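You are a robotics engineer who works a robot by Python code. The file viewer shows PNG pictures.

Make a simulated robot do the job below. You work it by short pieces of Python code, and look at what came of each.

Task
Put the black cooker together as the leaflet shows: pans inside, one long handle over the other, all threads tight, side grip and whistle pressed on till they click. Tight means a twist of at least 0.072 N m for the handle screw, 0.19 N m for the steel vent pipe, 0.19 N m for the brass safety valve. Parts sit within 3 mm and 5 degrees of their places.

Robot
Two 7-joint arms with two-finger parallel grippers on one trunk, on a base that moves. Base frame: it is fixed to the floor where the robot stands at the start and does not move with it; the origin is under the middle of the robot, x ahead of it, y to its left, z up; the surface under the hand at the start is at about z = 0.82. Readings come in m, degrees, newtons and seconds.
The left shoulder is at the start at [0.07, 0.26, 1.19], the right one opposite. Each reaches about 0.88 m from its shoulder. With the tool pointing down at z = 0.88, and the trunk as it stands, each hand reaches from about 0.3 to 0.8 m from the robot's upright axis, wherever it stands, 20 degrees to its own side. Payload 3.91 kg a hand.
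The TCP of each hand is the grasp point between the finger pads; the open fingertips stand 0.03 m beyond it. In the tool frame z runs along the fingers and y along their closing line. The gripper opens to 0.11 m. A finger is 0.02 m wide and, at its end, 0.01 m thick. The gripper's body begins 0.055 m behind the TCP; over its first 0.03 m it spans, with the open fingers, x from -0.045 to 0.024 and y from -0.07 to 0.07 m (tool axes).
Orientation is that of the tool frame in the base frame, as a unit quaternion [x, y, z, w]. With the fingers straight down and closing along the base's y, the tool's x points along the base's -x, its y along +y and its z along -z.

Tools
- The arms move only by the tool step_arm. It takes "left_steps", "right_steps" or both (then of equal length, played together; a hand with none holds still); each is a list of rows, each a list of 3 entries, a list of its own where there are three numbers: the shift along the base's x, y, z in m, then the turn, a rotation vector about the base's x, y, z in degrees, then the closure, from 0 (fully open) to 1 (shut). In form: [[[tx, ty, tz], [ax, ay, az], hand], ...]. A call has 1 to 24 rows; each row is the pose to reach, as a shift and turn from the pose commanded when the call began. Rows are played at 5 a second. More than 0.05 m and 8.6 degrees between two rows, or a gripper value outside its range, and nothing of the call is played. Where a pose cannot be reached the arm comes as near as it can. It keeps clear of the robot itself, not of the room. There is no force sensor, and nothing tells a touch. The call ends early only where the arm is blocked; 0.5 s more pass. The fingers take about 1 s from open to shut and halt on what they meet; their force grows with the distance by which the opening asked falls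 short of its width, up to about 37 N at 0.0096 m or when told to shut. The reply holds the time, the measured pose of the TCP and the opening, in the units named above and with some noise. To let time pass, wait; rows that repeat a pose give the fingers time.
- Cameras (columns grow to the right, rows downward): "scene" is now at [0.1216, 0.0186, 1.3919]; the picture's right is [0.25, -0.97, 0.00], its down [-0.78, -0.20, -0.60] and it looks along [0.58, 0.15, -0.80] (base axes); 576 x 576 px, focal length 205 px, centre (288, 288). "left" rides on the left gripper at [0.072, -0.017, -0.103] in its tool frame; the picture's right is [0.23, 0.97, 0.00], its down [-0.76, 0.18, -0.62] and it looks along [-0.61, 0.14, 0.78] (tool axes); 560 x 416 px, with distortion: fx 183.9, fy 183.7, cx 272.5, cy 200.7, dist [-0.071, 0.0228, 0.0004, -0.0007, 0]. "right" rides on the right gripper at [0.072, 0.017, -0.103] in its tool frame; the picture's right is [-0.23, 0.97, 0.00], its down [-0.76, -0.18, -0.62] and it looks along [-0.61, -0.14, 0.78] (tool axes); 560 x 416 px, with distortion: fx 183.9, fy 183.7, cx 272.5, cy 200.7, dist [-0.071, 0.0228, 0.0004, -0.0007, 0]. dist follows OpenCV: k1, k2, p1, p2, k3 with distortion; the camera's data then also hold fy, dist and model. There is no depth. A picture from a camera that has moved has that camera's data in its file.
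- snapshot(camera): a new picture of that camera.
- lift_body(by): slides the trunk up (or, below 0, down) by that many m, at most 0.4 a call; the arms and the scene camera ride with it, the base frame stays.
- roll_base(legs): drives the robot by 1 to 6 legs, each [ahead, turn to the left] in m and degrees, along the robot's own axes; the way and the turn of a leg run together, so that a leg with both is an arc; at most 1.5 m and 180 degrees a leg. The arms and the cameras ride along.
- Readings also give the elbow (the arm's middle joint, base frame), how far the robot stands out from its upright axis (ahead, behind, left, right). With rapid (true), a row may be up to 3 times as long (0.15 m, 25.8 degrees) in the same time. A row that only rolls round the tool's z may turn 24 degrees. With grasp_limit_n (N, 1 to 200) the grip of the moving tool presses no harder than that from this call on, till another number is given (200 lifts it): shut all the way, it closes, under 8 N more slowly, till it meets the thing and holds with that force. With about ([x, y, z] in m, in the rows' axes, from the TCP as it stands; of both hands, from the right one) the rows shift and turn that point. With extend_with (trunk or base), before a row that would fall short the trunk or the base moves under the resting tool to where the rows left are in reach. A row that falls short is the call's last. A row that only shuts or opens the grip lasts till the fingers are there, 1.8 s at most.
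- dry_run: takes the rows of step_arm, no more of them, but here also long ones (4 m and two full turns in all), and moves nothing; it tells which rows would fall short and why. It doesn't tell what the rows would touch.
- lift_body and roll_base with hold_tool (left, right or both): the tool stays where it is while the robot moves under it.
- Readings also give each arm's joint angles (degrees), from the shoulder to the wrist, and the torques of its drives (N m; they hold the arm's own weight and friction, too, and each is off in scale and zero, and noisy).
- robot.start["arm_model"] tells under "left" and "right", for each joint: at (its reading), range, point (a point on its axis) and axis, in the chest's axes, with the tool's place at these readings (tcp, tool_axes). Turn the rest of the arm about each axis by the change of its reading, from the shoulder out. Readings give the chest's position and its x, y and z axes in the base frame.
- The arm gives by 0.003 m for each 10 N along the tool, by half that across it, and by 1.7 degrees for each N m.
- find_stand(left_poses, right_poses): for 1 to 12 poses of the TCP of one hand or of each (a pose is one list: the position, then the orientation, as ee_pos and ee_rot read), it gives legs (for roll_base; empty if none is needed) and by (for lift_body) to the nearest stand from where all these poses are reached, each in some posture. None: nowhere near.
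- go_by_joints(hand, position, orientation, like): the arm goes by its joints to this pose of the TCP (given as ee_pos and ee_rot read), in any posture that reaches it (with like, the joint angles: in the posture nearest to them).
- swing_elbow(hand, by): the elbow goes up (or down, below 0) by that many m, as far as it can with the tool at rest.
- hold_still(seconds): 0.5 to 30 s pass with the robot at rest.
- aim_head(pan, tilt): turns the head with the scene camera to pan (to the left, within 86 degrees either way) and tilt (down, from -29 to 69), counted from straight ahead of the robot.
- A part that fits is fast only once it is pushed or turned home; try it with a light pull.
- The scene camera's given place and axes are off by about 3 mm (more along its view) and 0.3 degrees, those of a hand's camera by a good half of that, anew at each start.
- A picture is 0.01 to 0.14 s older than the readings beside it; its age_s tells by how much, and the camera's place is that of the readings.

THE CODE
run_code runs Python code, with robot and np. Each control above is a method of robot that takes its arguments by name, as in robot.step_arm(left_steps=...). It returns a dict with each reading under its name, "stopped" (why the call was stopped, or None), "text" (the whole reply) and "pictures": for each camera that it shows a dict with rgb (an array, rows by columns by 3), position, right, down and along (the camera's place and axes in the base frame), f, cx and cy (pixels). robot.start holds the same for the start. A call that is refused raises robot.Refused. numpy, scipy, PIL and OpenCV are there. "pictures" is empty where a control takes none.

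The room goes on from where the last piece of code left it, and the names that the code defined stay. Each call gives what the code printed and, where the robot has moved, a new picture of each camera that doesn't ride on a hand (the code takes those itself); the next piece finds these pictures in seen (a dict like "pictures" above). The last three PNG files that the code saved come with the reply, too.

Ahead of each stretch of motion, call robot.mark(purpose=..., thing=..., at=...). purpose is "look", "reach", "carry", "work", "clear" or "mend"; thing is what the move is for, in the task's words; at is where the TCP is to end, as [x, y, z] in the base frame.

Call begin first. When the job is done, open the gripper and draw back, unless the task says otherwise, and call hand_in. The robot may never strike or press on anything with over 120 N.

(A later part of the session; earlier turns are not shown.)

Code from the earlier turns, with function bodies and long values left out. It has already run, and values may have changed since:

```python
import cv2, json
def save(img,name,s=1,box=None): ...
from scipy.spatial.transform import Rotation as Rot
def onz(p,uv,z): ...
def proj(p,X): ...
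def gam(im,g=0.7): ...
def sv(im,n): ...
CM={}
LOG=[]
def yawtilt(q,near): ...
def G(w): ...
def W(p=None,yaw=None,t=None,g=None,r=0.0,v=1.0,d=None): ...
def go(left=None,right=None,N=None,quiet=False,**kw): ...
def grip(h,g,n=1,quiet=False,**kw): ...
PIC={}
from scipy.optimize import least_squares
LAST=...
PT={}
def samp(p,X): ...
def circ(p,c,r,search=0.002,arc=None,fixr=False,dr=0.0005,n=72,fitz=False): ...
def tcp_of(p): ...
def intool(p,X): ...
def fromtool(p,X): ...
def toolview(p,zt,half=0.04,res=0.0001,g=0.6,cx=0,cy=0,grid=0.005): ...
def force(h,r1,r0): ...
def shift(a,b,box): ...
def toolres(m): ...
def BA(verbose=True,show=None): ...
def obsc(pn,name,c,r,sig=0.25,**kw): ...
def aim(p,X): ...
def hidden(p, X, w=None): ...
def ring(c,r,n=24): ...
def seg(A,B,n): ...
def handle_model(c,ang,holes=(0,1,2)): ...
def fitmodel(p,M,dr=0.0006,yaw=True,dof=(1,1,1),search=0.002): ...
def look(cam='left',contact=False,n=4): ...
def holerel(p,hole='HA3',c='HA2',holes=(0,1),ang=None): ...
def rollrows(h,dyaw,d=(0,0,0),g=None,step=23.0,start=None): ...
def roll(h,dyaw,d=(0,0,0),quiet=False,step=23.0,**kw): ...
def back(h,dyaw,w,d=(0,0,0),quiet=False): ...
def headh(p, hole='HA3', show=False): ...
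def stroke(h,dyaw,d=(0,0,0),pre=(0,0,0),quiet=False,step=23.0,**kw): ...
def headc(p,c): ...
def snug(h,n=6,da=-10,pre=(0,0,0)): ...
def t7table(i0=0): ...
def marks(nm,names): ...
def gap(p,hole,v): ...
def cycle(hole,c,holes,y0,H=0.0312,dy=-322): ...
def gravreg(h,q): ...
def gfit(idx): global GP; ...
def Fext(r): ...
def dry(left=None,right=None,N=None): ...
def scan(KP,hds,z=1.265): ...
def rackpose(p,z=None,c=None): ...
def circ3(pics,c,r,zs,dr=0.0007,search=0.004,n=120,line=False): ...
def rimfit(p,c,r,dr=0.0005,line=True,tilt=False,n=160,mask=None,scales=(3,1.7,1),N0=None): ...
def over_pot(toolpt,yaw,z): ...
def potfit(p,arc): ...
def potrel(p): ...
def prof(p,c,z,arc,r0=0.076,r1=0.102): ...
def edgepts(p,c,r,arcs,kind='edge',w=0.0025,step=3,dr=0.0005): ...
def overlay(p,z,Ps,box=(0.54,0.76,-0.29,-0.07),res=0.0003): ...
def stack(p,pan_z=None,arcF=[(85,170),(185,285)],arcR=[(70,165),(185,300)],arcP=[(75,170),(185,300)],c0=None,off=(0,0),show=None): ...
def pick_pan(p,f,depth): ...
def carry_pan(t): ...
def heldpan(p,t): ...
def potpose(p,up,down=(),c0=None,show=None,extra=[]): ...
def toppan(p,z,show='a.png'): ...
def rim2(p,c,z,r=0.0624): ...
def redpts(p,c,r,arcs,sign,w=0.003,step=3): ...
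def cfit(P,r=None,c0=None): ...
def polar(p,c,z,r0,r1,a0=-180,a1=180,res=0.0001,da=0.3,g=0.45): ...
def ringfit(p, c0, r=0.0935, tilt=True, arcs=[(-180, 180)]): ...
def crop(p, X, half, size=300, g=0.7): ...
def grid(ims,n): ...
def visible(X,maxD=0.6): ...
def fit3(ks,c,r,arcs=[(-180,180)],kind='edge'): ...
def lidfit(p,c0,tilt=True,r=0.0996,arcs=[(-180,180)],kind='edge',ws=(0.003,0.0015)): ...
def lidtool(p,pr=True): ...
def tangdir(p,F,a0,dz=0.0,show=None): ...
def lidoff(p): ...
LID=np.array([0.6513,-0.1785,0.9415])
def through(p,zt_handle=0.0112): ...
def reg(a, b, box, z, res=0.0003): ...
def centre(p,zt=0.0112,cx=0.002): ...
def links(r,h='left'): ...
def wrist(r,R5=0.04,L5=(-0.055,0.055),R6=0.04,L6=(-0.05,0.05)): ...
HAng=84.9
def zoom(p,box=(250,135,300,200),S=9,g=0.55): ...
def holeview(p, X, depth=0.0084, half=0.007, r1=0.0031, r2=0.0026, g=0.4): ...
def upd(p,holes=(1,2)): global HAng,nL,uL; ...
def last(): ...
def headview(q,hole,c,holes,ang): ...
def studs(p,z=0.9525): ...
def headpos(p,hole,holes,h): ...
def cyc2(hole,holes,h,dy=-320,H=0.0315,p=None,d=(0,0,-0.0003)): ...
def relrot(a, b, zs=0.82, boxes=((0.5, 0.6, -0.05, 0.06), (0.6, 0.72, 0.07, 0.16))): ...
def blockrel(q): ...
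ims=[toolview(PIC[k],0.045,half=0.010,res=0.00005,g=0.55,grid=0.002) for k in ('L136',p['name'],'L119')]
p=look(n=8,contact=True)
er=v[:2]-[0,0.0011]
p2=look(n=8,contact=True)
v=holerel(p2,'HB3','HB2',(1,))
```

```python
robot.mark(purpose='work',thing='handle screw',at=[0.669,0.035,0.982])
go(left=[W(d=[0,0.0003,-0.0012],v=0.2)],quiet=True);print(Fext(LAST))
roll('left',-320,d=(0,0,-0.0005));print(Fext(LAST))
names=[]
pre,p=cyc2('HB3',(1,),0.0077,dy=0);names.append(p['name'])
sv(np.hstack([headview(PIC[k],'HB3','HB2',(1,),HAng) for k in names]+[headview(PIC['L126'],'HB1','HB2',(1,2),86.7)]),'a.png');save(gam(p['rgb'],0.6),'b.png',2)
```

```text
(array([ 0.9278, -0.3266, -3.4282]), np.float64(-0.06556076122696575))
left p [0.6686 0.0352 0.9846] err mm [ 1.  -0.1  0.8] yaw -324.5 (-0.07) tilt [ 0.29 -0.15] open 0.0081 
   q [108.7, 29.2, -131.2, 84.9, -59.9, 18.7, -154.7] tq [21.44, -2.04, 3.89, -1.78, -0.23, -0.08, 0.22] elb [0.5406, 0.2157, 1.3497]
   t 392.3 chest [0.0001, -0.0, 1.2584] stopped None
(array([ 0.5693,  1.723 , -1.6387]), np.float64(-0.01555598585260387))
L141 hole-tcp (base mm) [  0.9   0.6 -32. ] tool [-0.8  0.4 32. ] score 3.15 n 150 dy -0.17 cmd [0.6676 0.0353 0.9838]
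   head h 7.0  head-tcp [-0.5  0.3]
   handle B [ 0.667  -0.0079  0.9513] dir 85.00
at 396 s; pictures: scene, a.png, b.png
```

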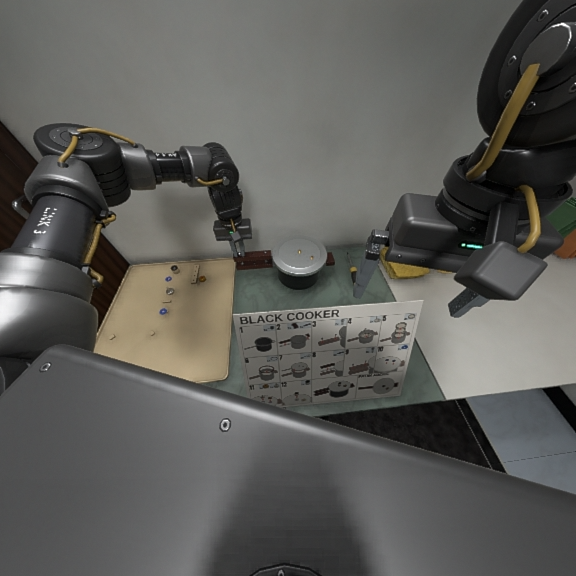

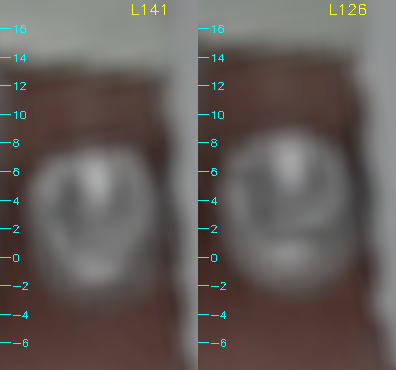

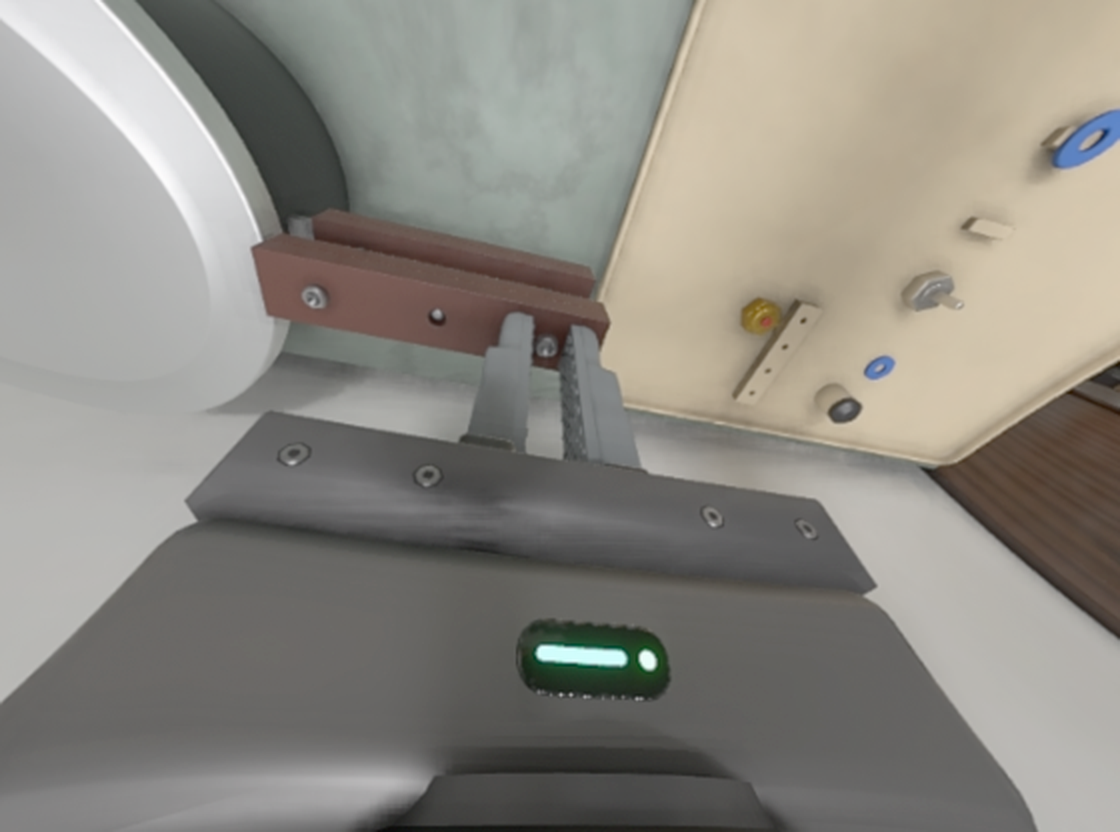

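```python
for i,h in enumerate((0.0072,0.0064,0.0056,0.0049)):
    cyc2('HB3',(1,),h,p=p,d=(0,0,-0.0002))
    back('left',-4.4-CM['left']['yaw'],0.0135,quiet=True);p=look(n=10);names.append(p['name'])
    v=holerel(p,'HB3','HB2',(1,));hh=gap(p,'HB3',v)[0];print('>>> h %.1f'%(hh*1e3))
    if hh>h+0.002 or np.linalg.norm(v[:2])>0.004: break
sv(np.hstack([headview(PIC[k],'HB3','HB2',(1,),HAng) for k in names]),'a.png')
```

```text
L141 hole-tcp (base mm) [  0.9   0.6 -32. ] tool [-0.8  0.4 32. ] score 3.15 n 150 dy -0.19 cmd [0.6676 0.0353 0.9838]
   head h 7.0  head-tcp [-0.2  0.3]
   handle B [ 0.667  -0.0079  0.9513] dir 85.00
   pre [-0.   0.4 -0.4] t7 0.17 open 0.0079 F [ 0.  -0.2 -0.1] t 400.6
L142 hole-tcp (base mm) [  0.4   0.3 -31.4] tool [-0.3  0.2 31.4] score 3.11 n 149 dy 0.06 cmd [0.6676 0.0357 0.9833]
>>> h 6.6
L142 hole-tcp (base mm) [  0.4   0.3 -31.4] tool [-0.3  0.2 31.4] score 3.11 n 149 dy 0.06 cmd [0.6676 0.0357 0.9833]
   head h 6.6  head-tcp [-0.3  0. ]
   handle B [ 0.6655 -0.0076  0.9508] dir 85.26
   pre [-0.2  0.1  0.1] t7 0.2 open 0.0078 F [-0.2 -0.5 -0.1] t 408.9
L143 hole-tcp (base mm) [ -0.2   0.8 -31.7] tool [ 0.3  0.5 31.7] score 3.10 n 150 dy 0.30 cmd [0.6674 0.0358 0.9831]
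>>> h 5.4
L143 hole-tcp (base mm) [ -0.2   0.8 -31.7] tool [ 0.3  0.5 31.7] score 3.10 n 150 dy 0.30 cmd [0.6674 0.0358 0.9831]
   head h 5.4  head-tcp [-1.3  0.6]
   handle B [ 0.6651 -0.0075  0.95  ] dir 85.76
   pre [-1.   0.5 -0.1] t7 0.16 open 0.0078 F [-0.1 -0.5  0.3] t 417.3
L144 hole-tcp (base mm) [  1.   -0.1 -31.3] tool [-1.  -0.2 31.3] score 3.09 n 152 dy -0.97 cmd [0.6664 0.0364 0.9828]
>>> h 4.2
L144 hole-tcp (base mm) [  1.   -0.1 -31.3] tool [-1.  -0.2 31.3] score 3.09 n 152 dy -0.97 cmd [0.6664 0.0364 0.9828]
   head h 4.2  head-tcp [-0.2 -0.2]
   handle B [ 0.6662 -0.0084  0.9509] dir 84.98
   pre [ 0.  -0.1  0.2] t7 0.13 open 0.0078 F [ 0.  -0.2  0.6] t 425.7
L145 hole-tcp (base mm) [ -1.   -0.3 -31.2] tool [ 0.9 -0.6 31.2] score 3.03 n 147 dy 0.72 cmd [0.6665 0.0363 0.9828]
>>> h 5.4
at 430 s; pictures: scene, a.png
```

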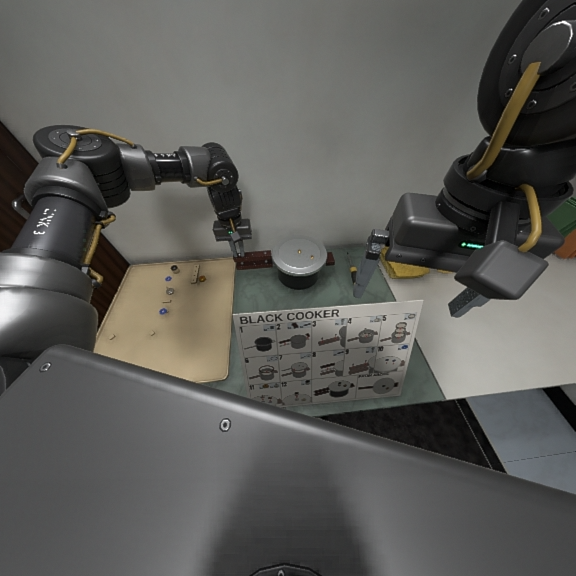

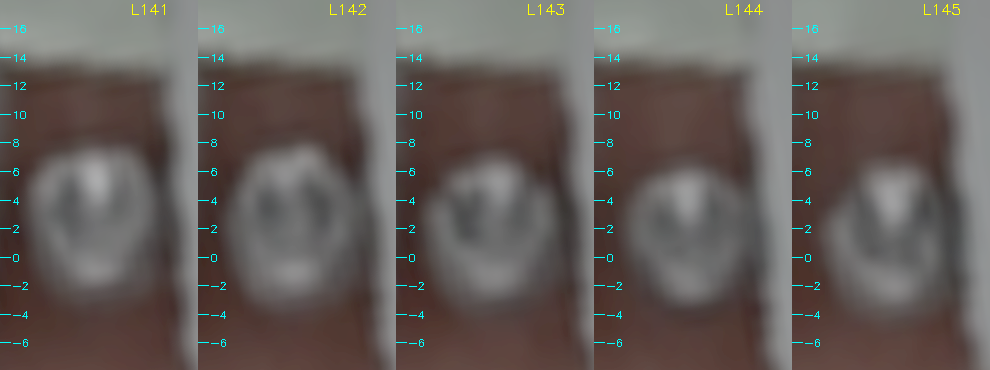

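```python
cyc2('HB3',(1,),0.0045,p=p,dy=-250,H=0.0309,d=(0,0,0))
T=[LAST['left_joint torques'][6]]
for i in range(5):
    roll('left',-14,quiet=True);T.append(LAST['left_joint torques'][6])
print(T,np.mean(T),LAST['left_opening'])
pre,p=cyc2('HB3',(1,),0.004,dy=0);names.append(p['name']);print('free t7',LAST['left_joint torques'][6])
sv(np.hstack([headview(PIC[k],'HB3','HB2',(1,),HAng) for k in names]),'a.png')
```

```text
L145 hole-tcp (base mm) [ -1.   -0.3 -31.2] tool [ 0.9 -0.6 31.2] score 3.03 n 147 dy 0.72 cmd [0.6665 0.0363 0.9828]
   head h 5.4  head-tcp [-1.7 -2.2]
   handle B [ 0.664  -0.0085  0.9503] dir 85.90
   pre [-1.4 -1.1 -0.2] t7 0.13 open 0.0082 F [-0.4 -2.6 -0.3] t 433.4
[0.13, 0.28, 0.19, 0.15, 0.17, 0.17] 0.18166666666666667 0.0081
L146 hole-tcp (base mm) [  1.2   1.  -31.2] tool [-1.1  1.  31.2] score 3.14 n 150 dy -0.52 cmd [0.6651 0.0352 0.9826]
   head h 4.7  head-tcp [0.9 0.6]
   handle B [ 0.664  -0.0076  0.9513] dir 85.59
free t7 0.08
at 441 s; pictures: scene, a.png
```

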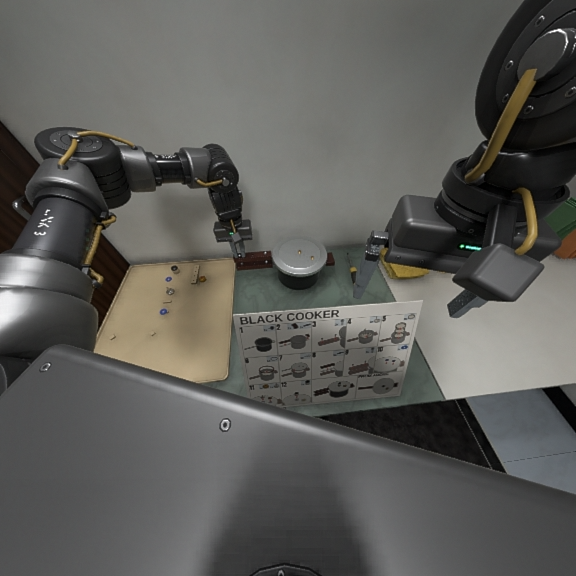

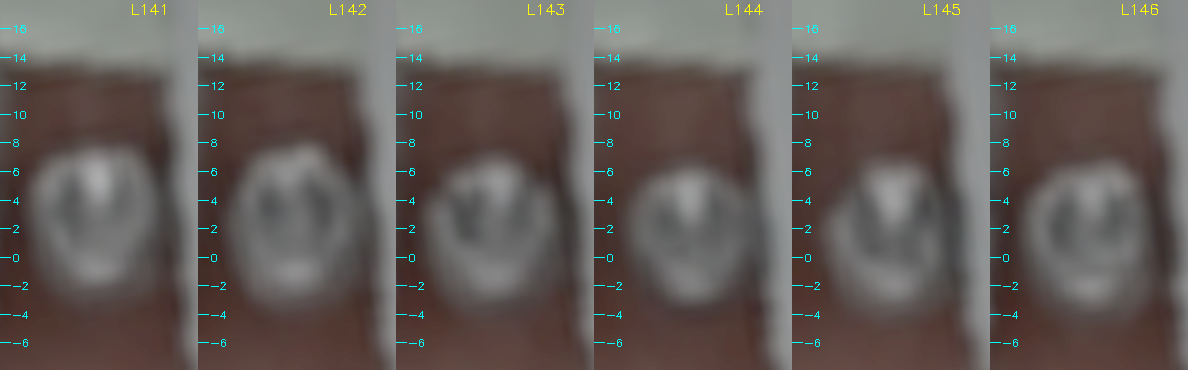

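```python
rows=[]
for i in range(1,len(LOG)):
    r,c=LOG[i];r0,c0=LOG[i-1]
    rows.append((r['clock'],c['left']['yaw']-c0['left']['yaw'],c['left']['g'],r['left_opening'],r['left_joint torques'][6],c['left']['p'][2],r['left_joint angles'][6]))
rows=np.array(rows)
for nm,k in (('free +',(rows[:,1]>20)&(rows[:,2]<0.95)),('free -',(rows[:,1]<-20)&(rows[:,2]<0.95)),('free 0',(np.abs(rows[:,1])<1)&(rows[:,2]<0.95))):
    print(nm,k.sum(),rows[k,4].mean().round(3),rows[k,4].std().round(3))
k=(rows[:,2]>0.99)&(rows[:,1]<-5)&(rows[:,3]<0.009)&(rows[:,3]>0.007)
print([(round(a),round(b),c) for a,b,c in rows[k][:,[0,1,4]]])
v,v2,w=headpos(p,'HB3',(1,),0.0043)
T=snug('left',n=8,da=-10,pre=np.r_[w[:2]*0.7,v[2]+0.0308])
pa=look(n=12,contact=True)
grip('left',G(0.0135),quiet=True);print('released t7',LAST['left_joint torques'][6]);pb=look(n=12,contact=True)
sv(np.hstack([gam(pa['rgb'],0.6),gam(pb['rgb'],0.6)]),'a.png')
```

```text
free + 37 0.22 0.045
free - 8 0.21 0.033
free 0 32 0.203 0.05
[(61, -315, np.float64(0.23)), (70, -322, np.float64(0.08)), (78, -322, np.float64(0.23)), (87, -322, np.float64(0.17)), (95, -322, np.float64(0.08)), (104, -322, np.float64(0.04)), (110, -20, np.float64(0.16)), (110, -10, np.float64(0.11)), (111, -10, np.float64(0.15)), (112, -10, np.float64(0.13)), (112, -10, np.float64(0.13)), (113, -10, np.float64(0.1)), (113, -10, np.float64(0.24)), (116, -242, np.float64(0.06)), (135, -316, np.float64(0.15)), (143, -322, np.float64(0.16)), (152, -322, np.float64(0.18)), (160, -322, np.float64(0.15)), (168, -322, np.float64(0.13)), (176, -200, np.float64(0.12)), (176, -23, np.float64(0.09)), (177, -23, np.float64(0.1)), (178, -23, np.float64(0.14)), (178, -23, np.float64(0.09)), (179, -23, np.float64(0.09)), (323, -316, np.float64(0.18)), (333, -320, np.float64(0.11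)), (342, -320, np.float64(0.3)), (350, -320, np.float64(0.17)), (359, -320, np.float64(0.2)), (367, -260, np.float64(0.11)), (367, -20, np.float64(0.15)), (368, -20, np.float64(0.17)), (368, -20, np.float64(0.15)), (374, -20, np.float64(0.13)), (375, -10, np.float64(0.12)), (376, -10, np.float64(0.05)), (377, -10, np.float64(0.14)), (377, -10, np.float64(0.02)), (378, -10, np.float64(0.14)), (392, -320, np.float64(0.22)), (401, -320, np.float64(0.17)), (409, -320, np.float64(0.2)), (417, -320, np.float64(0.16)), (426, -320, np.float64(0.13)), (433, -250, np.float64(0.13)), (434, -14, np.float64(0.28)), (435, -14, np.float64(0.19)), (436, -14, np.float64(0.15)), (436, -14, np.float64(0.17)), (437, -14, np.float64(0.17))]
L146 hole-tcp (base mm) [  1.2   1.  -31.2] tool [-1.2  0.9 31.2] score 3.14 n 150 dy -0.20 cmd [0.6651 0.0352 0.9826]
   head h 4.7  head-tcp [0.7 0.6]
t7 [0.16, 0.19, 0.11, 0.11, 0.04, 0.05, 0.08, 0.15] mean 0.111 open [0.0077, 0.0077, 0.0078, 0.0077, 0.0078, 0.0078, 0.0076, 0.0077] yawerr [ 0.16 -0.04  0.24  0.04 -0.12 -0.07  0.08 -0.22]
left p [0.6671 0.0365 0.9819] err mm [ 1.5  0.9 -0.2] yaw -94.6 (-0.22) tilt [-0.25 -0.07] open 0.0077 
   q [106.2, 31.3, -125.6, 84.7, -64.0, 16.1, 73.4] tq [21.24, -3.08, 5.86, -1.2, 0.1, 0.25, 0.15] elb [0.5455, 0.2259, 1.3343]
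   t 447.3 chest [0.001, -0.0005, 1.2575] stopped None
released t7 0.25
at 448 s; pictures: scene, a.png
```

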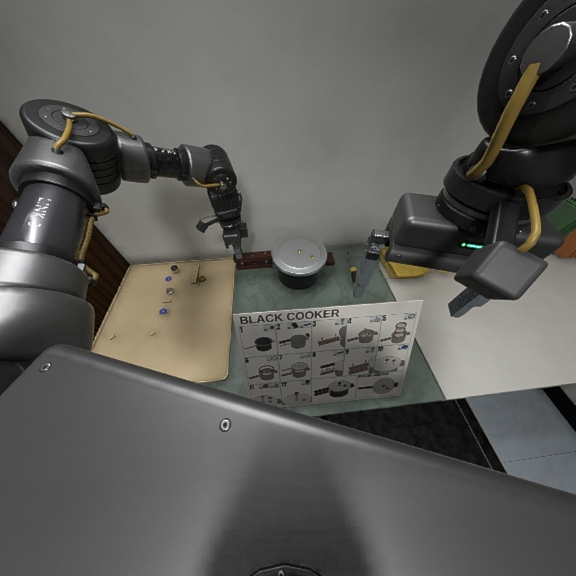

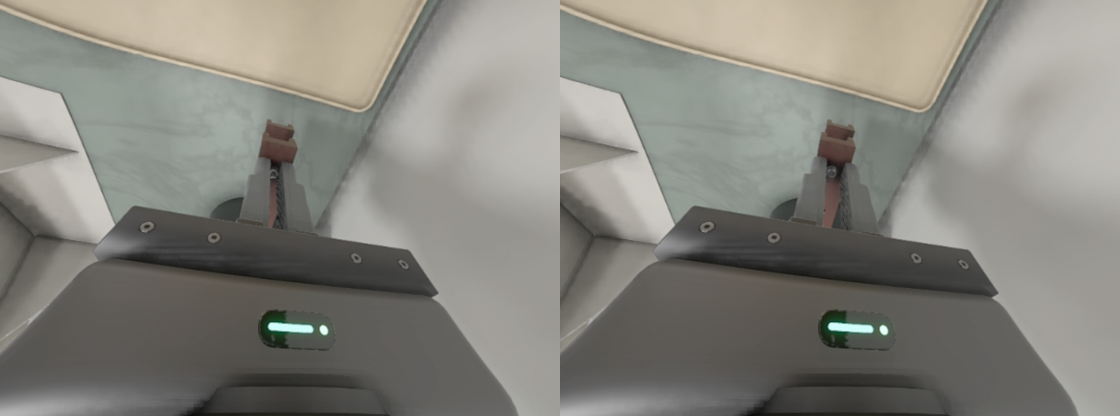

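```python
def springback(a,b,regions,z=0.82):
    X=np.vstack([np.stack(np.meshgrid(np.arange(x0,x1,0.001),np.arange(y0,y1,0.001),[zz]),-1).reshape(-1,3) for x0,x1,y0,y1,zz in regions]);X=X[~hidden(a,X,0.03)&~hidden(a,X,0.008)]
    uv=proj(a,X);k=(uv[:,0]>6)&(uv[:,0]<553)&(uv[:,1]>6);X=X[k];uv=uv[k]
    f=lambda q:(lambda I:cv2.GaussianBlur(I,(0,0),0.9)-cv2.GaussianBlur(I,(0,0),4))(q['rgbf'].mean(2).astype(np.float32));A=f(a);B=f(b)
    from scipy.ndimage import map_coordinates as mc
    Ia=mc(A,uv.T[::-1],order=3);Bs=__import__('scipy.ndimage',fromlist=['x']).spline_filter(B);c=tcp_of(a)
    def res(x):
        Y=Rot.from_rotvec(np.radians([x[4],x[5],x[0]])).inv().apply(X-c-x[1:4]*1e-3)+c
        return np.r_[(mc(Bs,proj(a,Y).T[::-1],order=3,prefilter=False)-Ia),x[4:]*200]
    s=least_squares(res,np.zeros(6),diff_step=None,x_scale=1,loss='soft_l1',f_scale=0.5,jac='3-point');return np.round(s.x,3),len(X),round(s.fun.std(),2)
print('screw 4',springback(pa,pb,[(0.42,0.60,-0.08,0.08,0.82),(0.45,0.80,0.07,0.13,0.83)]))
print('   left only',springback(pa,pb,[(0.42,0.60,-0.08,0.12,0.825)]))
print('screw 3',springback(PIC['L132'],PIC['L133'],[(0.42,0.60,-0.08,0.08,0.82),(0.45,0.80,0.07,0.13,0.83)]))
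save(gam(pb['rgb'],0.6),'a.png',8,box=(235,105,325,205))
```

```text
screw 4 (array([-0.006, -0.014,  0.003, -0.816, -0.007,  0.068]), 49476, np.float64(0.46))
   left only (array([ 0.002, -0.249,  0.01 , -0.618,  0.   ,  0.   ]), 35854, np.float64(0.26))
screw 3 (array([-0.336,  1.146, -1.357, -0.745,  0.517,  0.434]), 21042, np.float64(1.25))
at 448 s; pictures: a.png
```

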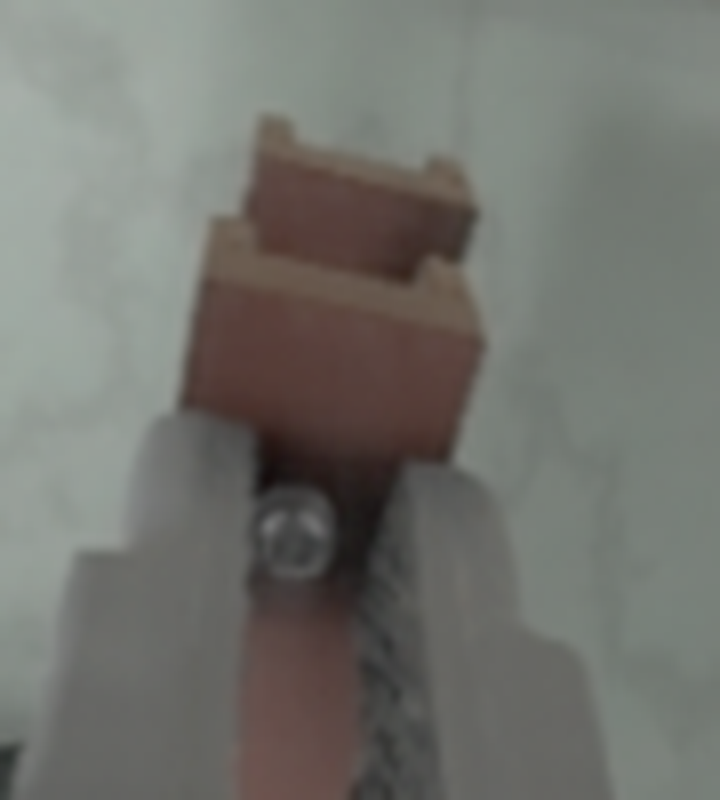

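```python
for box in ((50,80,80,110),(62,138,92,165),(100,215,125,240),(350,90,385,118),(150,45,200,80),(20,5,70,45),(262,115,300,137),(140,218,155,236),(395,256,412,273)):
    try: 
        X=onz(pa,((box[0]+box[2])/2,(box[1]+box[3])/2),0.825);c=tcp_of(pa)
        pr=proj(pa,Rot.from_euler('z',0.17,degrees=True).apply(X-c)+c)[0]-proj(pa,X)[0];pz=proj(pa,X+[0,0,0.0008])[0]-proj(pa,X)[0]
        print(box,shift(pa,pb,box),'0.17deg would give',np.round(pr,2),'0.8mm z',np.round(pz,2))
    except Exception as e: print(box,'x')
for r,c in LOG[-11:]:
    y,t=yawtilt(r['left_ee_rot'],c['left']['yaw']);print(r['clock'],round(c['left']['yaw'],1),round(y-c['left']['yaw'],2),r['left_joint angles'],r['left_joint torques'][4:],r['left_ee_pos'])
print(LAST['text'])
```

```text
(50, 80, 80, 110) [-0.42  0.22] 0.17deg would give [0.39 0.72] 0.8mm z [-0.6   0.09]
(62, 138, 92, 165) [-0.29  0.19] 0.17deg would give [0.46 0.55] 0.8mm z [-0.44  0.21]
(100, 215, 125, 240) [-0.12  0.14] 0.17deg would give [0.53 0.33] 0.8mm z [-0.25  0.27]
(350, 90, 385, 118) [0.49 0.18] 0.17deg would give [ 0.02 -0.31] 0.8mm z [0.25 0.13]
(150, 45, 200, 80) [0.04 0.08] 0.17deg would give [-0.09  0.36] 0.8mm z [-0.29  0.02]
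(20, 5, 70, 45) [-0.25 -0.02] 0.17deg would give [0.4  1.06] 0.8mm z [-0.9  -0.22]
(262, 115, 300, 137) [0.23 0.52] 0.17deg would give [ 0.   -0.03] 0.8mm z [0.02 0.17]
(140, 218, 155, 236) [-0.01  0.01] 0.17deg would give [0.43 0.26] 0.8mm z [-0.19  0.28]
(395, 256, 412, 273) [-0.01  0.01] 0.17deg would give [ 0.55 -0.23] 0.8mm z [0.16 0.27]
436.7 -324.4 0.04 [108.2, 29.5, -130.6, 85.3, -60.1, 18.1, -154.4] [0.11, 0.23, 0.17] [0.6669, 0.0372, 0.9823]
441.3 -4.4 0.16 [99.9, 33.2, -112.7, 82.2, -74.2, 10.4, 159.5] [-0.09, 0.22, 0.08] [0.6664, 0.0367, 0.9823]
442.7 -24.4 0.16 [100.9, 33.1, -114.7, 82.6, -72.7, 11.2, 140.0] [-0.62, -0.13, 0.16] [0.6669, 0.0373, 0.9823]
443.5 -34.4 -0.04 [102.6, 32.8, -117.4, 83.3, -70.8, 12.7, 130.6] [-0.54, -0.04, 0.19] [0.6669, 0.0371, 0.9826]
444.1 -44.4 0.24 [103.0, 32.8, -118.4, 83.8, -69.8, 12.9, 121.4] [-0.27, 0.23, 0.11] [0.6672, 0.0365, 0.9815]
444.7 -54.4 0.04 [103.5, 32.5, -119.5, 83.9, -69.0, 13.5, 111.6] [-0.06, 0.12, 0.11] [0.6673, 0.0368, 0.9814]
445.3 -64.4 -0.12 [104.5, 32.0, -122.1, 84.2, -66.8, 14.5, 102.2] [0.3, 0.3, 0.04] [0.6676, 0.037, 0.9814]
446.0 -74.4 -0.07 [105.1, 31.7, -123.3, 84.4, -65.9, 15.0, 92.8] [0.12, 0.42, 0.05] [0.6675, 0.0365, 0.9814]
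446.6 -84.4 0.08 [105.6, 31.6, -124.4, 84.6, -65.0, 15.5, 83.3] [0.29, 0.28, 0.08] [0.6675, 0.0365, 0.9813]
447.3 -94.4 -0.22 [106.2, 31.3, -125.6, 84.7, -64.0, 16.1, 73.4] [0.1, 0.25, 0.15] [0.6671, 0.0365, 0.9819]
448.1 -94.4 -0.06 [106.1, 31.4, -125.5, 84.8, -63.9, 16.0, 73.5] [0.0, 0.01, 0.25] [0.6664, 0.0373, 0.9824]
clock: 448.1
left_ee_pos: [0.6664, 0.0373, 0.9824]
left_ee_rot: [0.734, 0.679, -0.001, 0.002]
left_opening: 0.014
left_joint angles: [106.1, 31.4, -125.5, 84.8, -63.9, 16.0, 73.5]
left_joint torques: [20.55, -3.19, 5.06, -1.89, 0.0, 0.01, 0.25]
left_elbow: [0.5439, 0.226, 1.3352]
right_ee_pos: [0.2333, -0.2131, 1.2674]
right_ee_rot: [0.216, 0.976, 0.0, 0.001]
right_opening: 0.1101
right_joint angles: [129.6, 16.7, -70.5, 130.8, -83.7, 48.0, -146.2]
right_joint torques: [13.09, 0.41, 5.47, -4.86, 0.13, 0.0, -0.02]
right_elbow: [0.1738, -0.4589, 1.5045]
left joints allow a turn about the tool's z of: [250.0, -100.0]
trunk travel left (down, up): [-0.77, 0.17]
robot x, y, heading: [-0.0017, 0.0024, -25.0]
stands out: [0.649, 0.284, 0.519, 0.418]
chest position: [0.0009, -0.0005, 1.2575]
chest axes: [[0.9061, -0.4231, 0.0001], [0.4231, 0.9061, 0.0], [-0.0001, 0.0, 1.0]]
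head pan, tilt: [14.5, 53.5]
at 448 s; pictures: none, as the robot has not moved
```

```python
robot.mark(purpose='reach',thing='blue washer',at=[0.5614,0.3347,0.8595])
path=[W(d=[0,0,0.025],r=0.012),W(p=[0.61,0.2,0.985],g=G(0.04),r=0.07),W(p=[0.5605,0.3342,0.92],yaw=-94.7,r=0.025),W(p=[0.5605,0.3342,0.878],v=0.7)]
assert dry(left=path)
go(left=path)
p=look(n=10);print(p['name'],tcp_of(p));save(gam(p['rgb'],0.7),'a.png',2)
sv(toolview(p,tcp_of(p)[2]-0.8335,half=0.03,res=0.00008),'b.png')
print(circ(p,PT['w1'],0.012,search=0.003),circ(p,PT['w1'],0.004,search=0.003))
sv(grid([crop(PIC[k],PT['w1'],0.025,400) for k in ('L139','L94','L57','L89') if True],4),'c.png')
```

```text
11 rows: every row is in reach
left p [0.5611 0.3356 0.8779] err mm [ 0.6  1.4 -0.1] yaw -94.6 (0.08) tilt [-0.01 -0.16] open 0.0397 
   q [96.0, 77.7, -123.6, 106.5, -62.8, -6.5, 47.3] tq [10.6, -4.08, 6.24, 0.81, 0.06, 0.1, 0.24] elb [0.4258, 0.4941, 1.255]
   t 451.5 chest [0.0005, 0.0007, 1.2592] stopped None
L149 [0.5606 0.335  0.8778]
(array([0.561 , 0.3335, 0.8331]), np.float64(0.012102942660277312), np.float64(2.8048129997285343)) (array([0.561 , 0.3334, 0.8331]), np.float64(0.004716272151834941), np.float64(2.5337962542316443))
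at 452 s; pictures: scene, a.png, b.png, c.png
```

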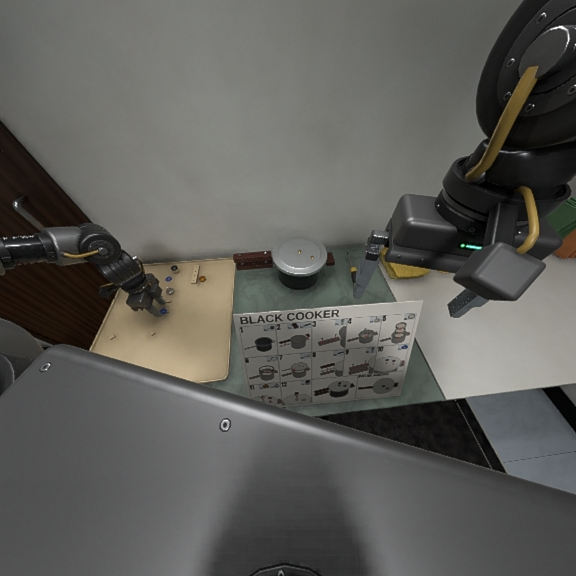

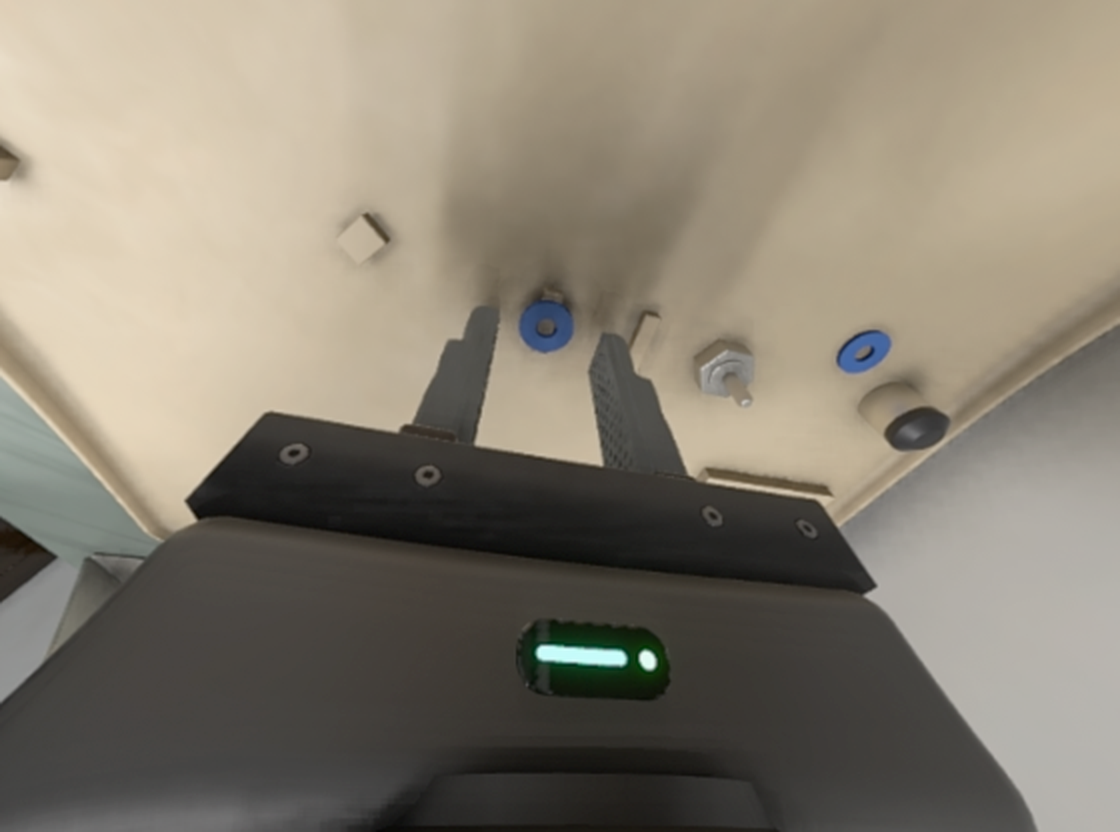

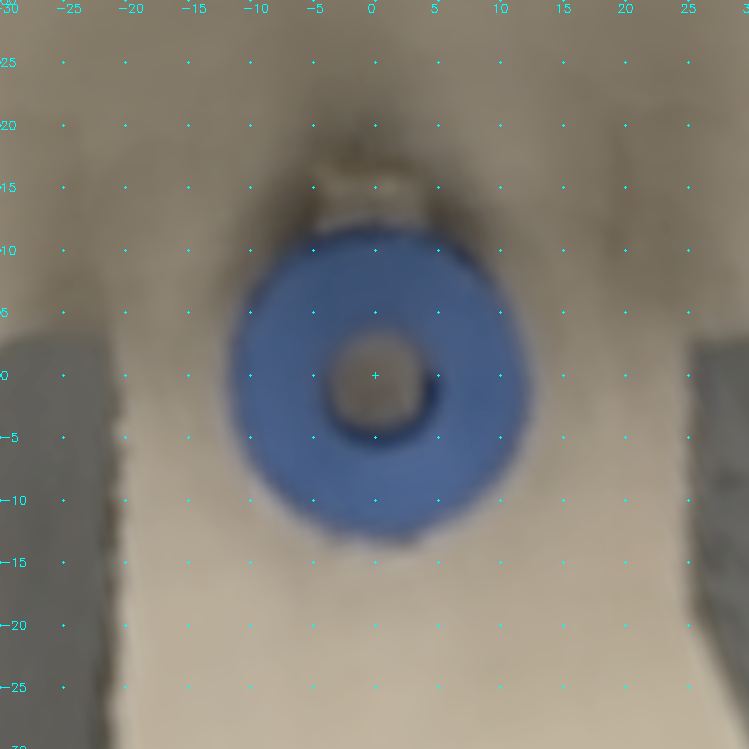

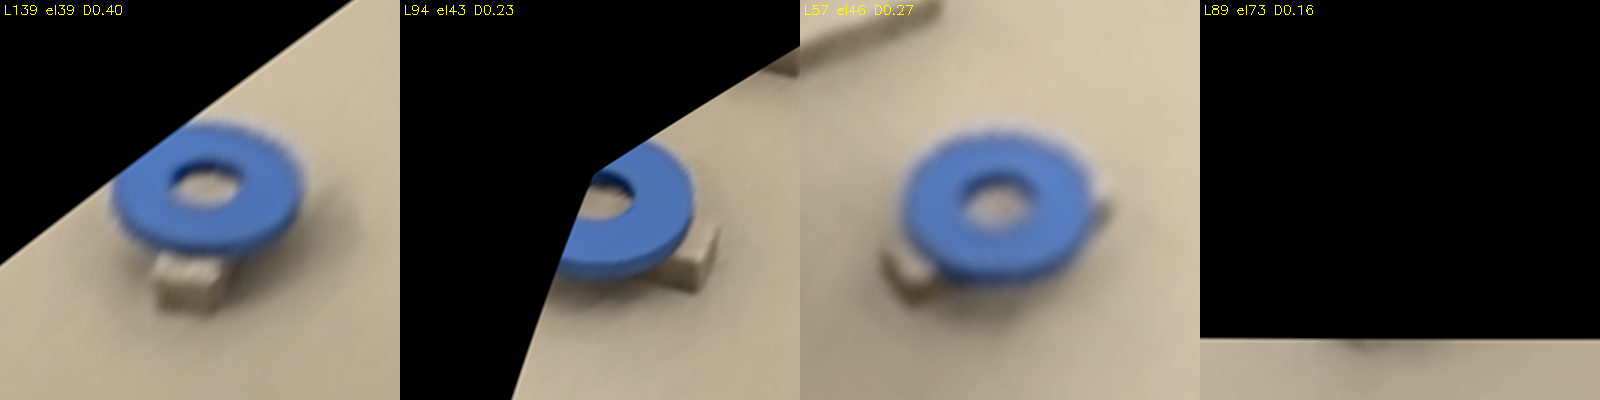

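```python
def washfit(p,c,r=0.012):
    X,rr,s=circ(p,c,0.0047,search=0.003,dr=0.0004);X2,r2,s2=circ(p,c,0.012,search=0.003,arc=None);return X,rr,X2,r2
c=aim(p,[0.561,0.3338,0.8602]);print(c)
go(left=[W(p=c,v=0.5,g=G(0.033))],quiet=True);grip('left',1.0)
pg=look(n=6,contact=True);print(pg['name'],tcp_of(pg))
assert 0.02<LAST['left_opening']<0.026
LID[:2]=[0.6505,-0.177]
robot.mark(purpose='carry',thing='blue washer',at=[0.6505,-0.177,0.972])
Ph=np.array([0.6505-0.0012,-0.177-0.0003,0.990])
path=[W(d=[0,0,0.04],r=0.02,v=0.7),W(p=[0.60,0.16,1.005],r=0.07),W(p=[0.645,-0.14,1.012],r=0.035),W(p=Ph,v=0.6)]
assert dry(left=path)
go(left=path)
p=look(n=10);print(p['name'],tcp_of(p));save(gam(p['rgb'],0.8),'a.png',2)
sv(np.hstack([toolview(q,0.0265,half=0.02,res=0.00007,g=0.8,grid=0.005) for q in (pg,p)]),'b.png')
F=lidfit(p,LID,False,r=0.0757);print(F,np.round(intool(p,F[0])*1e3,1));F2=lidfit(p,LID-[0,0,0.003],False);print(F2,np.round(intool(p,F2[0])*1e3,1))
```

```text
[0.5609 0.333  0.8604]
left p [0.5621 0.3339 0.8597] err mm [ 1.2  0.9 -0.7] yaw -94.6 (0.08) tilt [-0.01 -0.16] open 0.0228 
   q [92.9, 76.4, -124.1, 104.7, -59.3, -7.0, 46.7] tq [10.01, -2.45, 5.71, 0.84, 0.0, 0.05, 0.27] elb [0.4302, 0.4837, 1.2481]
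   t 453.0 chest [0.0004, 0.0005, 1.2592] stopped None
L150 [0.562  0.3335 0.8598]
15 rows: every row is in reach
left p [ 0.6503 -0.1776  0.9878] err mm [ 1.  -0.3 -2.2] yaw -94.5 (0.24) tilt [-0.01 -0.16] open 0.0228 
   q [98.0, -2.1, -122.3, 45.5, -71.2, 28.1, 70.6] tq [25.42, -0.28, 3.67, -2.51, 0.03, 0.14, 0.23] elb [0.4933, 0.0092, 1.2981]
   t 457.3 chest [0.0001, 0.0009, 1.2623] stopped None
L151 [ 0.6501 -0.1776  0.9882]
(array([ 0.6508, -0.1781,  0.942 ]), array([0., 0.]), 'mad 0.05 n 67') [-0.5  0.6 46.2]
(array([ 0.6511, -0.1786,  0.9398]), array([0., 0.]), 'mad 0.15 n 77') [-0.9  0.9 48.4]
at 457 s; pictures: scene, a.png, b.png
```

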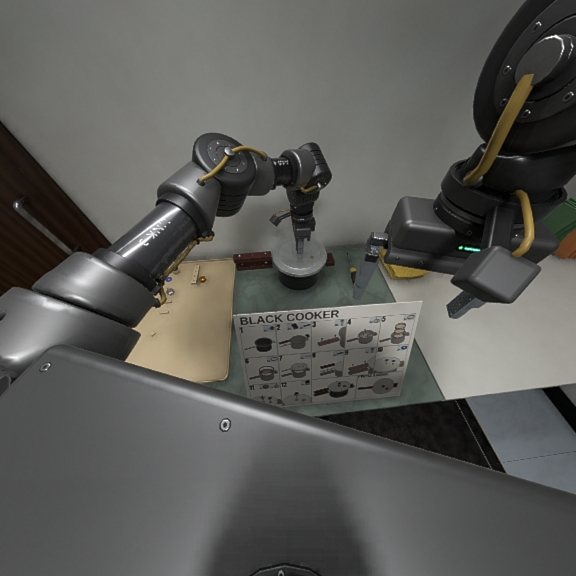

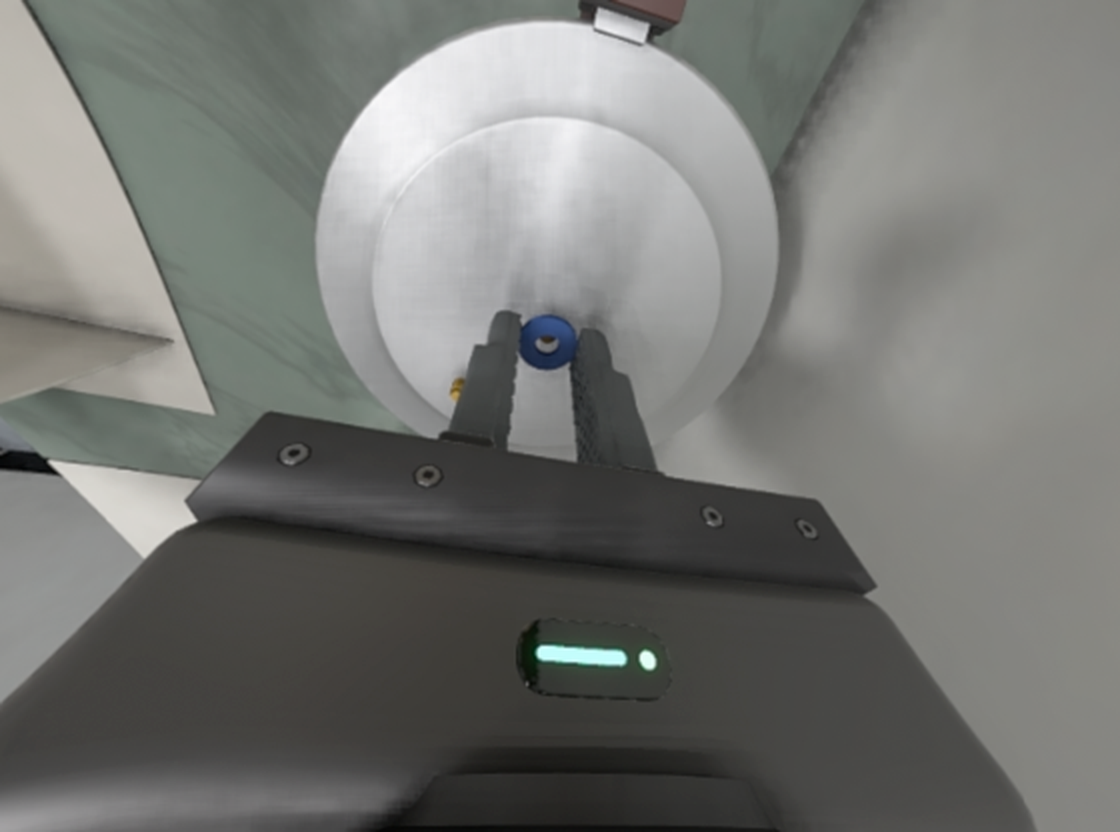

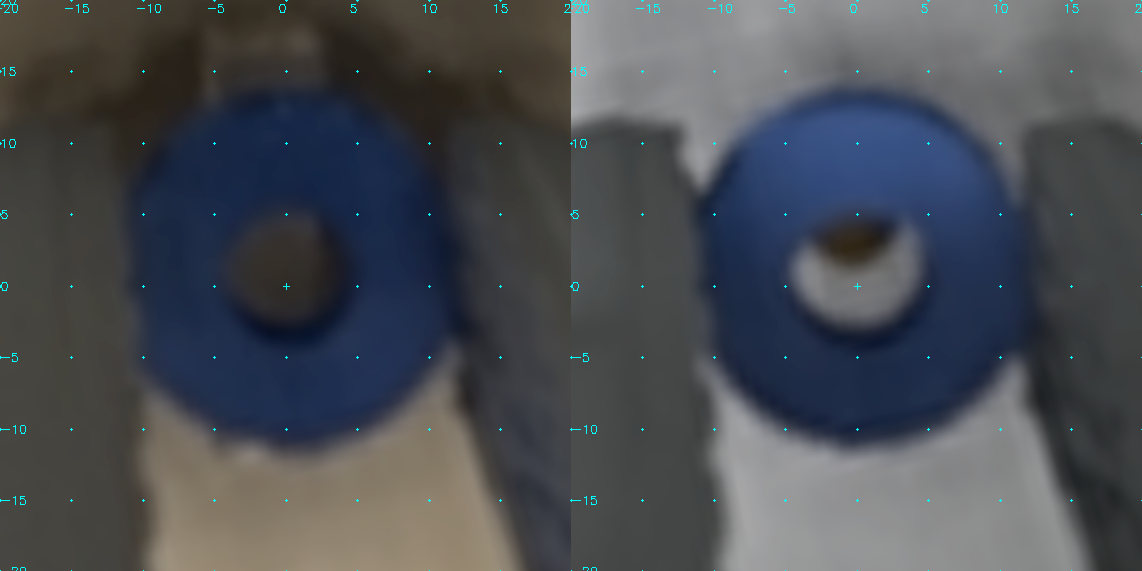

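```python
go(left=[W(d=[0.0003,-0.0007,-0.002],v=0.3),W(d=[0,0,-0.0135],v=0.3)],quiet=True)
p=look(n=8,contact=True);print(p['name'],tcp_of(p),Fext(LAST))
F=lidfit(p,LID,False,r=0.0757);lt=intool(p,F[0]);print(F,np.round(lt*1e3,1))
a=toolview(p,0.0265,half=0.02,res=0.00007,g=0.8,grid=0.005)
print('washer',np.round(intool(p,circ(p,fromtool(p,[0.0005,0.0003,0.0265]),0.012,search=0.002,arc=[(-130,-50),(50,130)],fixr=True)[0])*1e3,1))
sv(a,'a.png')
```

```text
L152 [ 0.6493 -0.1764  0.9797] (array([ -1.6267,  -0.0626, -11.156 ]), np.float64(-0.0754187358836936))
(array([ 0.6498, -0.1773,  0.9419]), array([0., 0.]), 'mad 0.06 n 70') [-0.7  0.2 37.8]
washer [ 0.5  0.5 26.5]
at 458 s; pictures: scene, a.png
```

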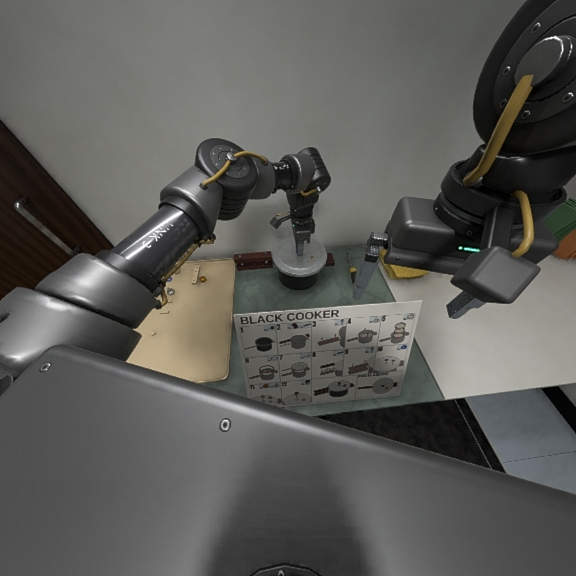

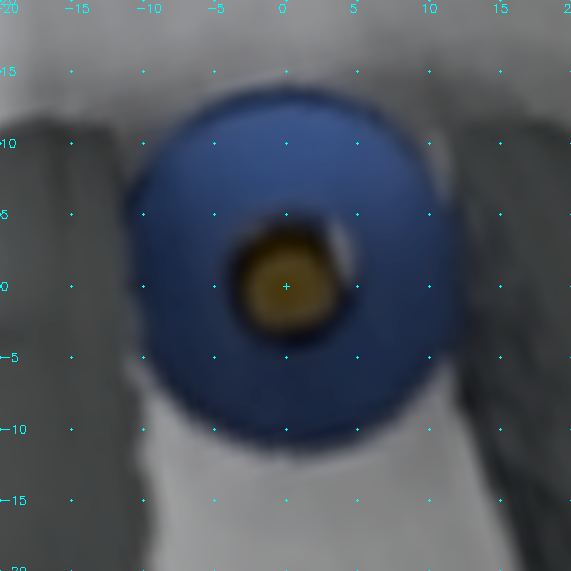

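```python
robot.mark(purpose='mend',thing='blue washer',at=[0.650,-0.1773,0.972])
go(left=[W(d=[0,0,0.0072],v=0.3),W(d=[-0.0001,-0.0008,0.0003],v=0.1)],quiet=True)
p=look(n=10);print(p['name'],tcp_of(p),Fext(LAST))
F=lidfit(p,LID,False,r=0.0757);lt=intool(p,F[0]);print(F,np.round(lt*1e3,1))
sv(np.hstack([toolview(q,0.0265,half=0.008,res=0.00003,g=0.6,grid=0.002) for q in (PIC['L152'],p)]),'a.png')
```

```text
L153 [ 0.6511 -0.1793  0.9801] (array([-0.4052,  0.3595, -0.0784]), np.float64(-0.035535211501756925))
(array([ 0.6511, -0.1788,  0.9423]), array([0., 0.]), 'mad 0.04 n 70') [ 0.4 -0.1 37.8]
at 459 s; pictures: scene, a.png
```

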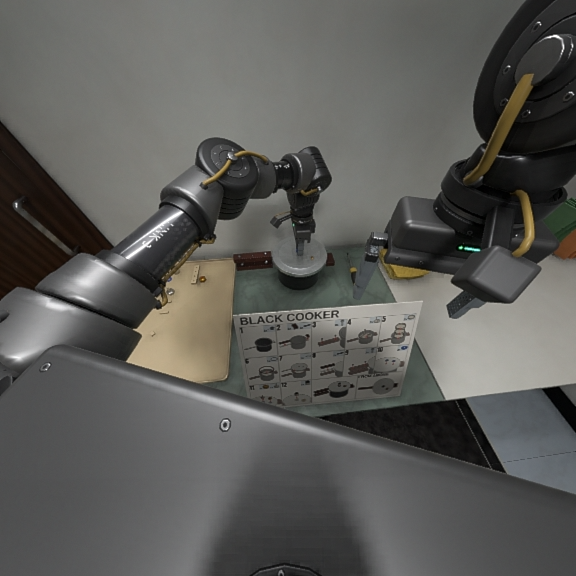

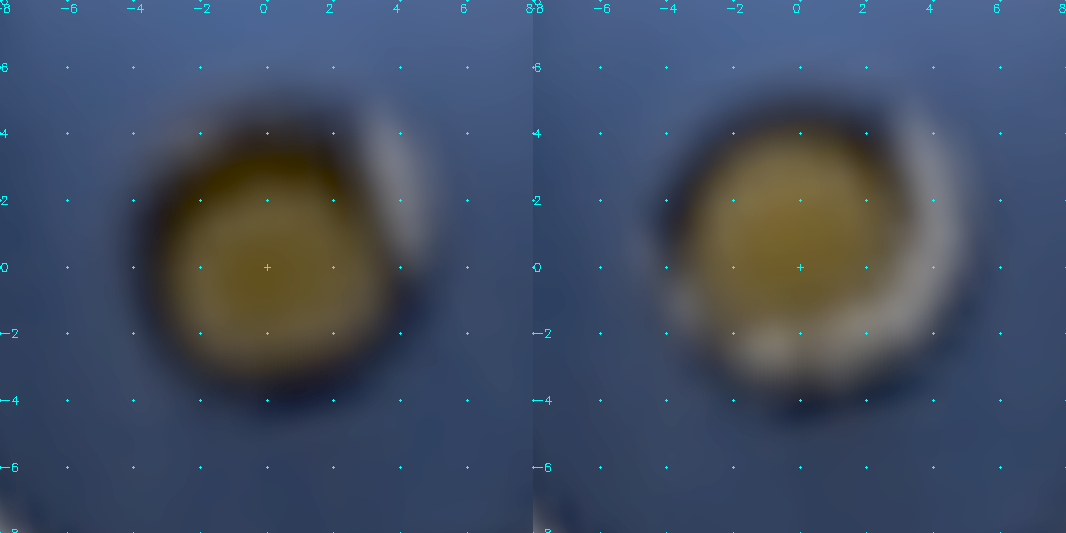

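```python
go(left=[W(d=[-0.0003,-0.0003,-0.0035],v=0.15)],quiet=True)
p=look(n=6,contact=True);f=Fext(LAST)[0];F=lidfit(p,LID,False,r=0.0757);lt=intool(p,F[0]);print(f,np.round(lt*1e3,1))
ims=[toolview(p,0.0265,half=0.015,res=0.00006,g=0.6,grid=0.005)]
if f[2]>-3 and lt[2]<0.0362:
    go(left=[W(d=[0,0,-(lt[2]-0.0303)],v=0.2)],quiet=True)
    p=look(n=6,contact=True);f=Fext(LAST)[0];F=lidfit(p,LID,False,r=0.0757);lt=intool(p,F[0]);print(f,np.round(lt*1e3,1))
    ims.append(toolview(p,0.0265,half=0.015,res=0.00006,g=0.6,grid=0.005))
sv(np.hstack(ims),'a.png')
```

```text
[-0.4579  0.5802  0.4346] [ 1.1  0.4 35.6]
[ 0.1858  0.5322 -0.037 ] [ 1.2  0.2 30.2]
at 460 s; pictures: scene, a.png
```

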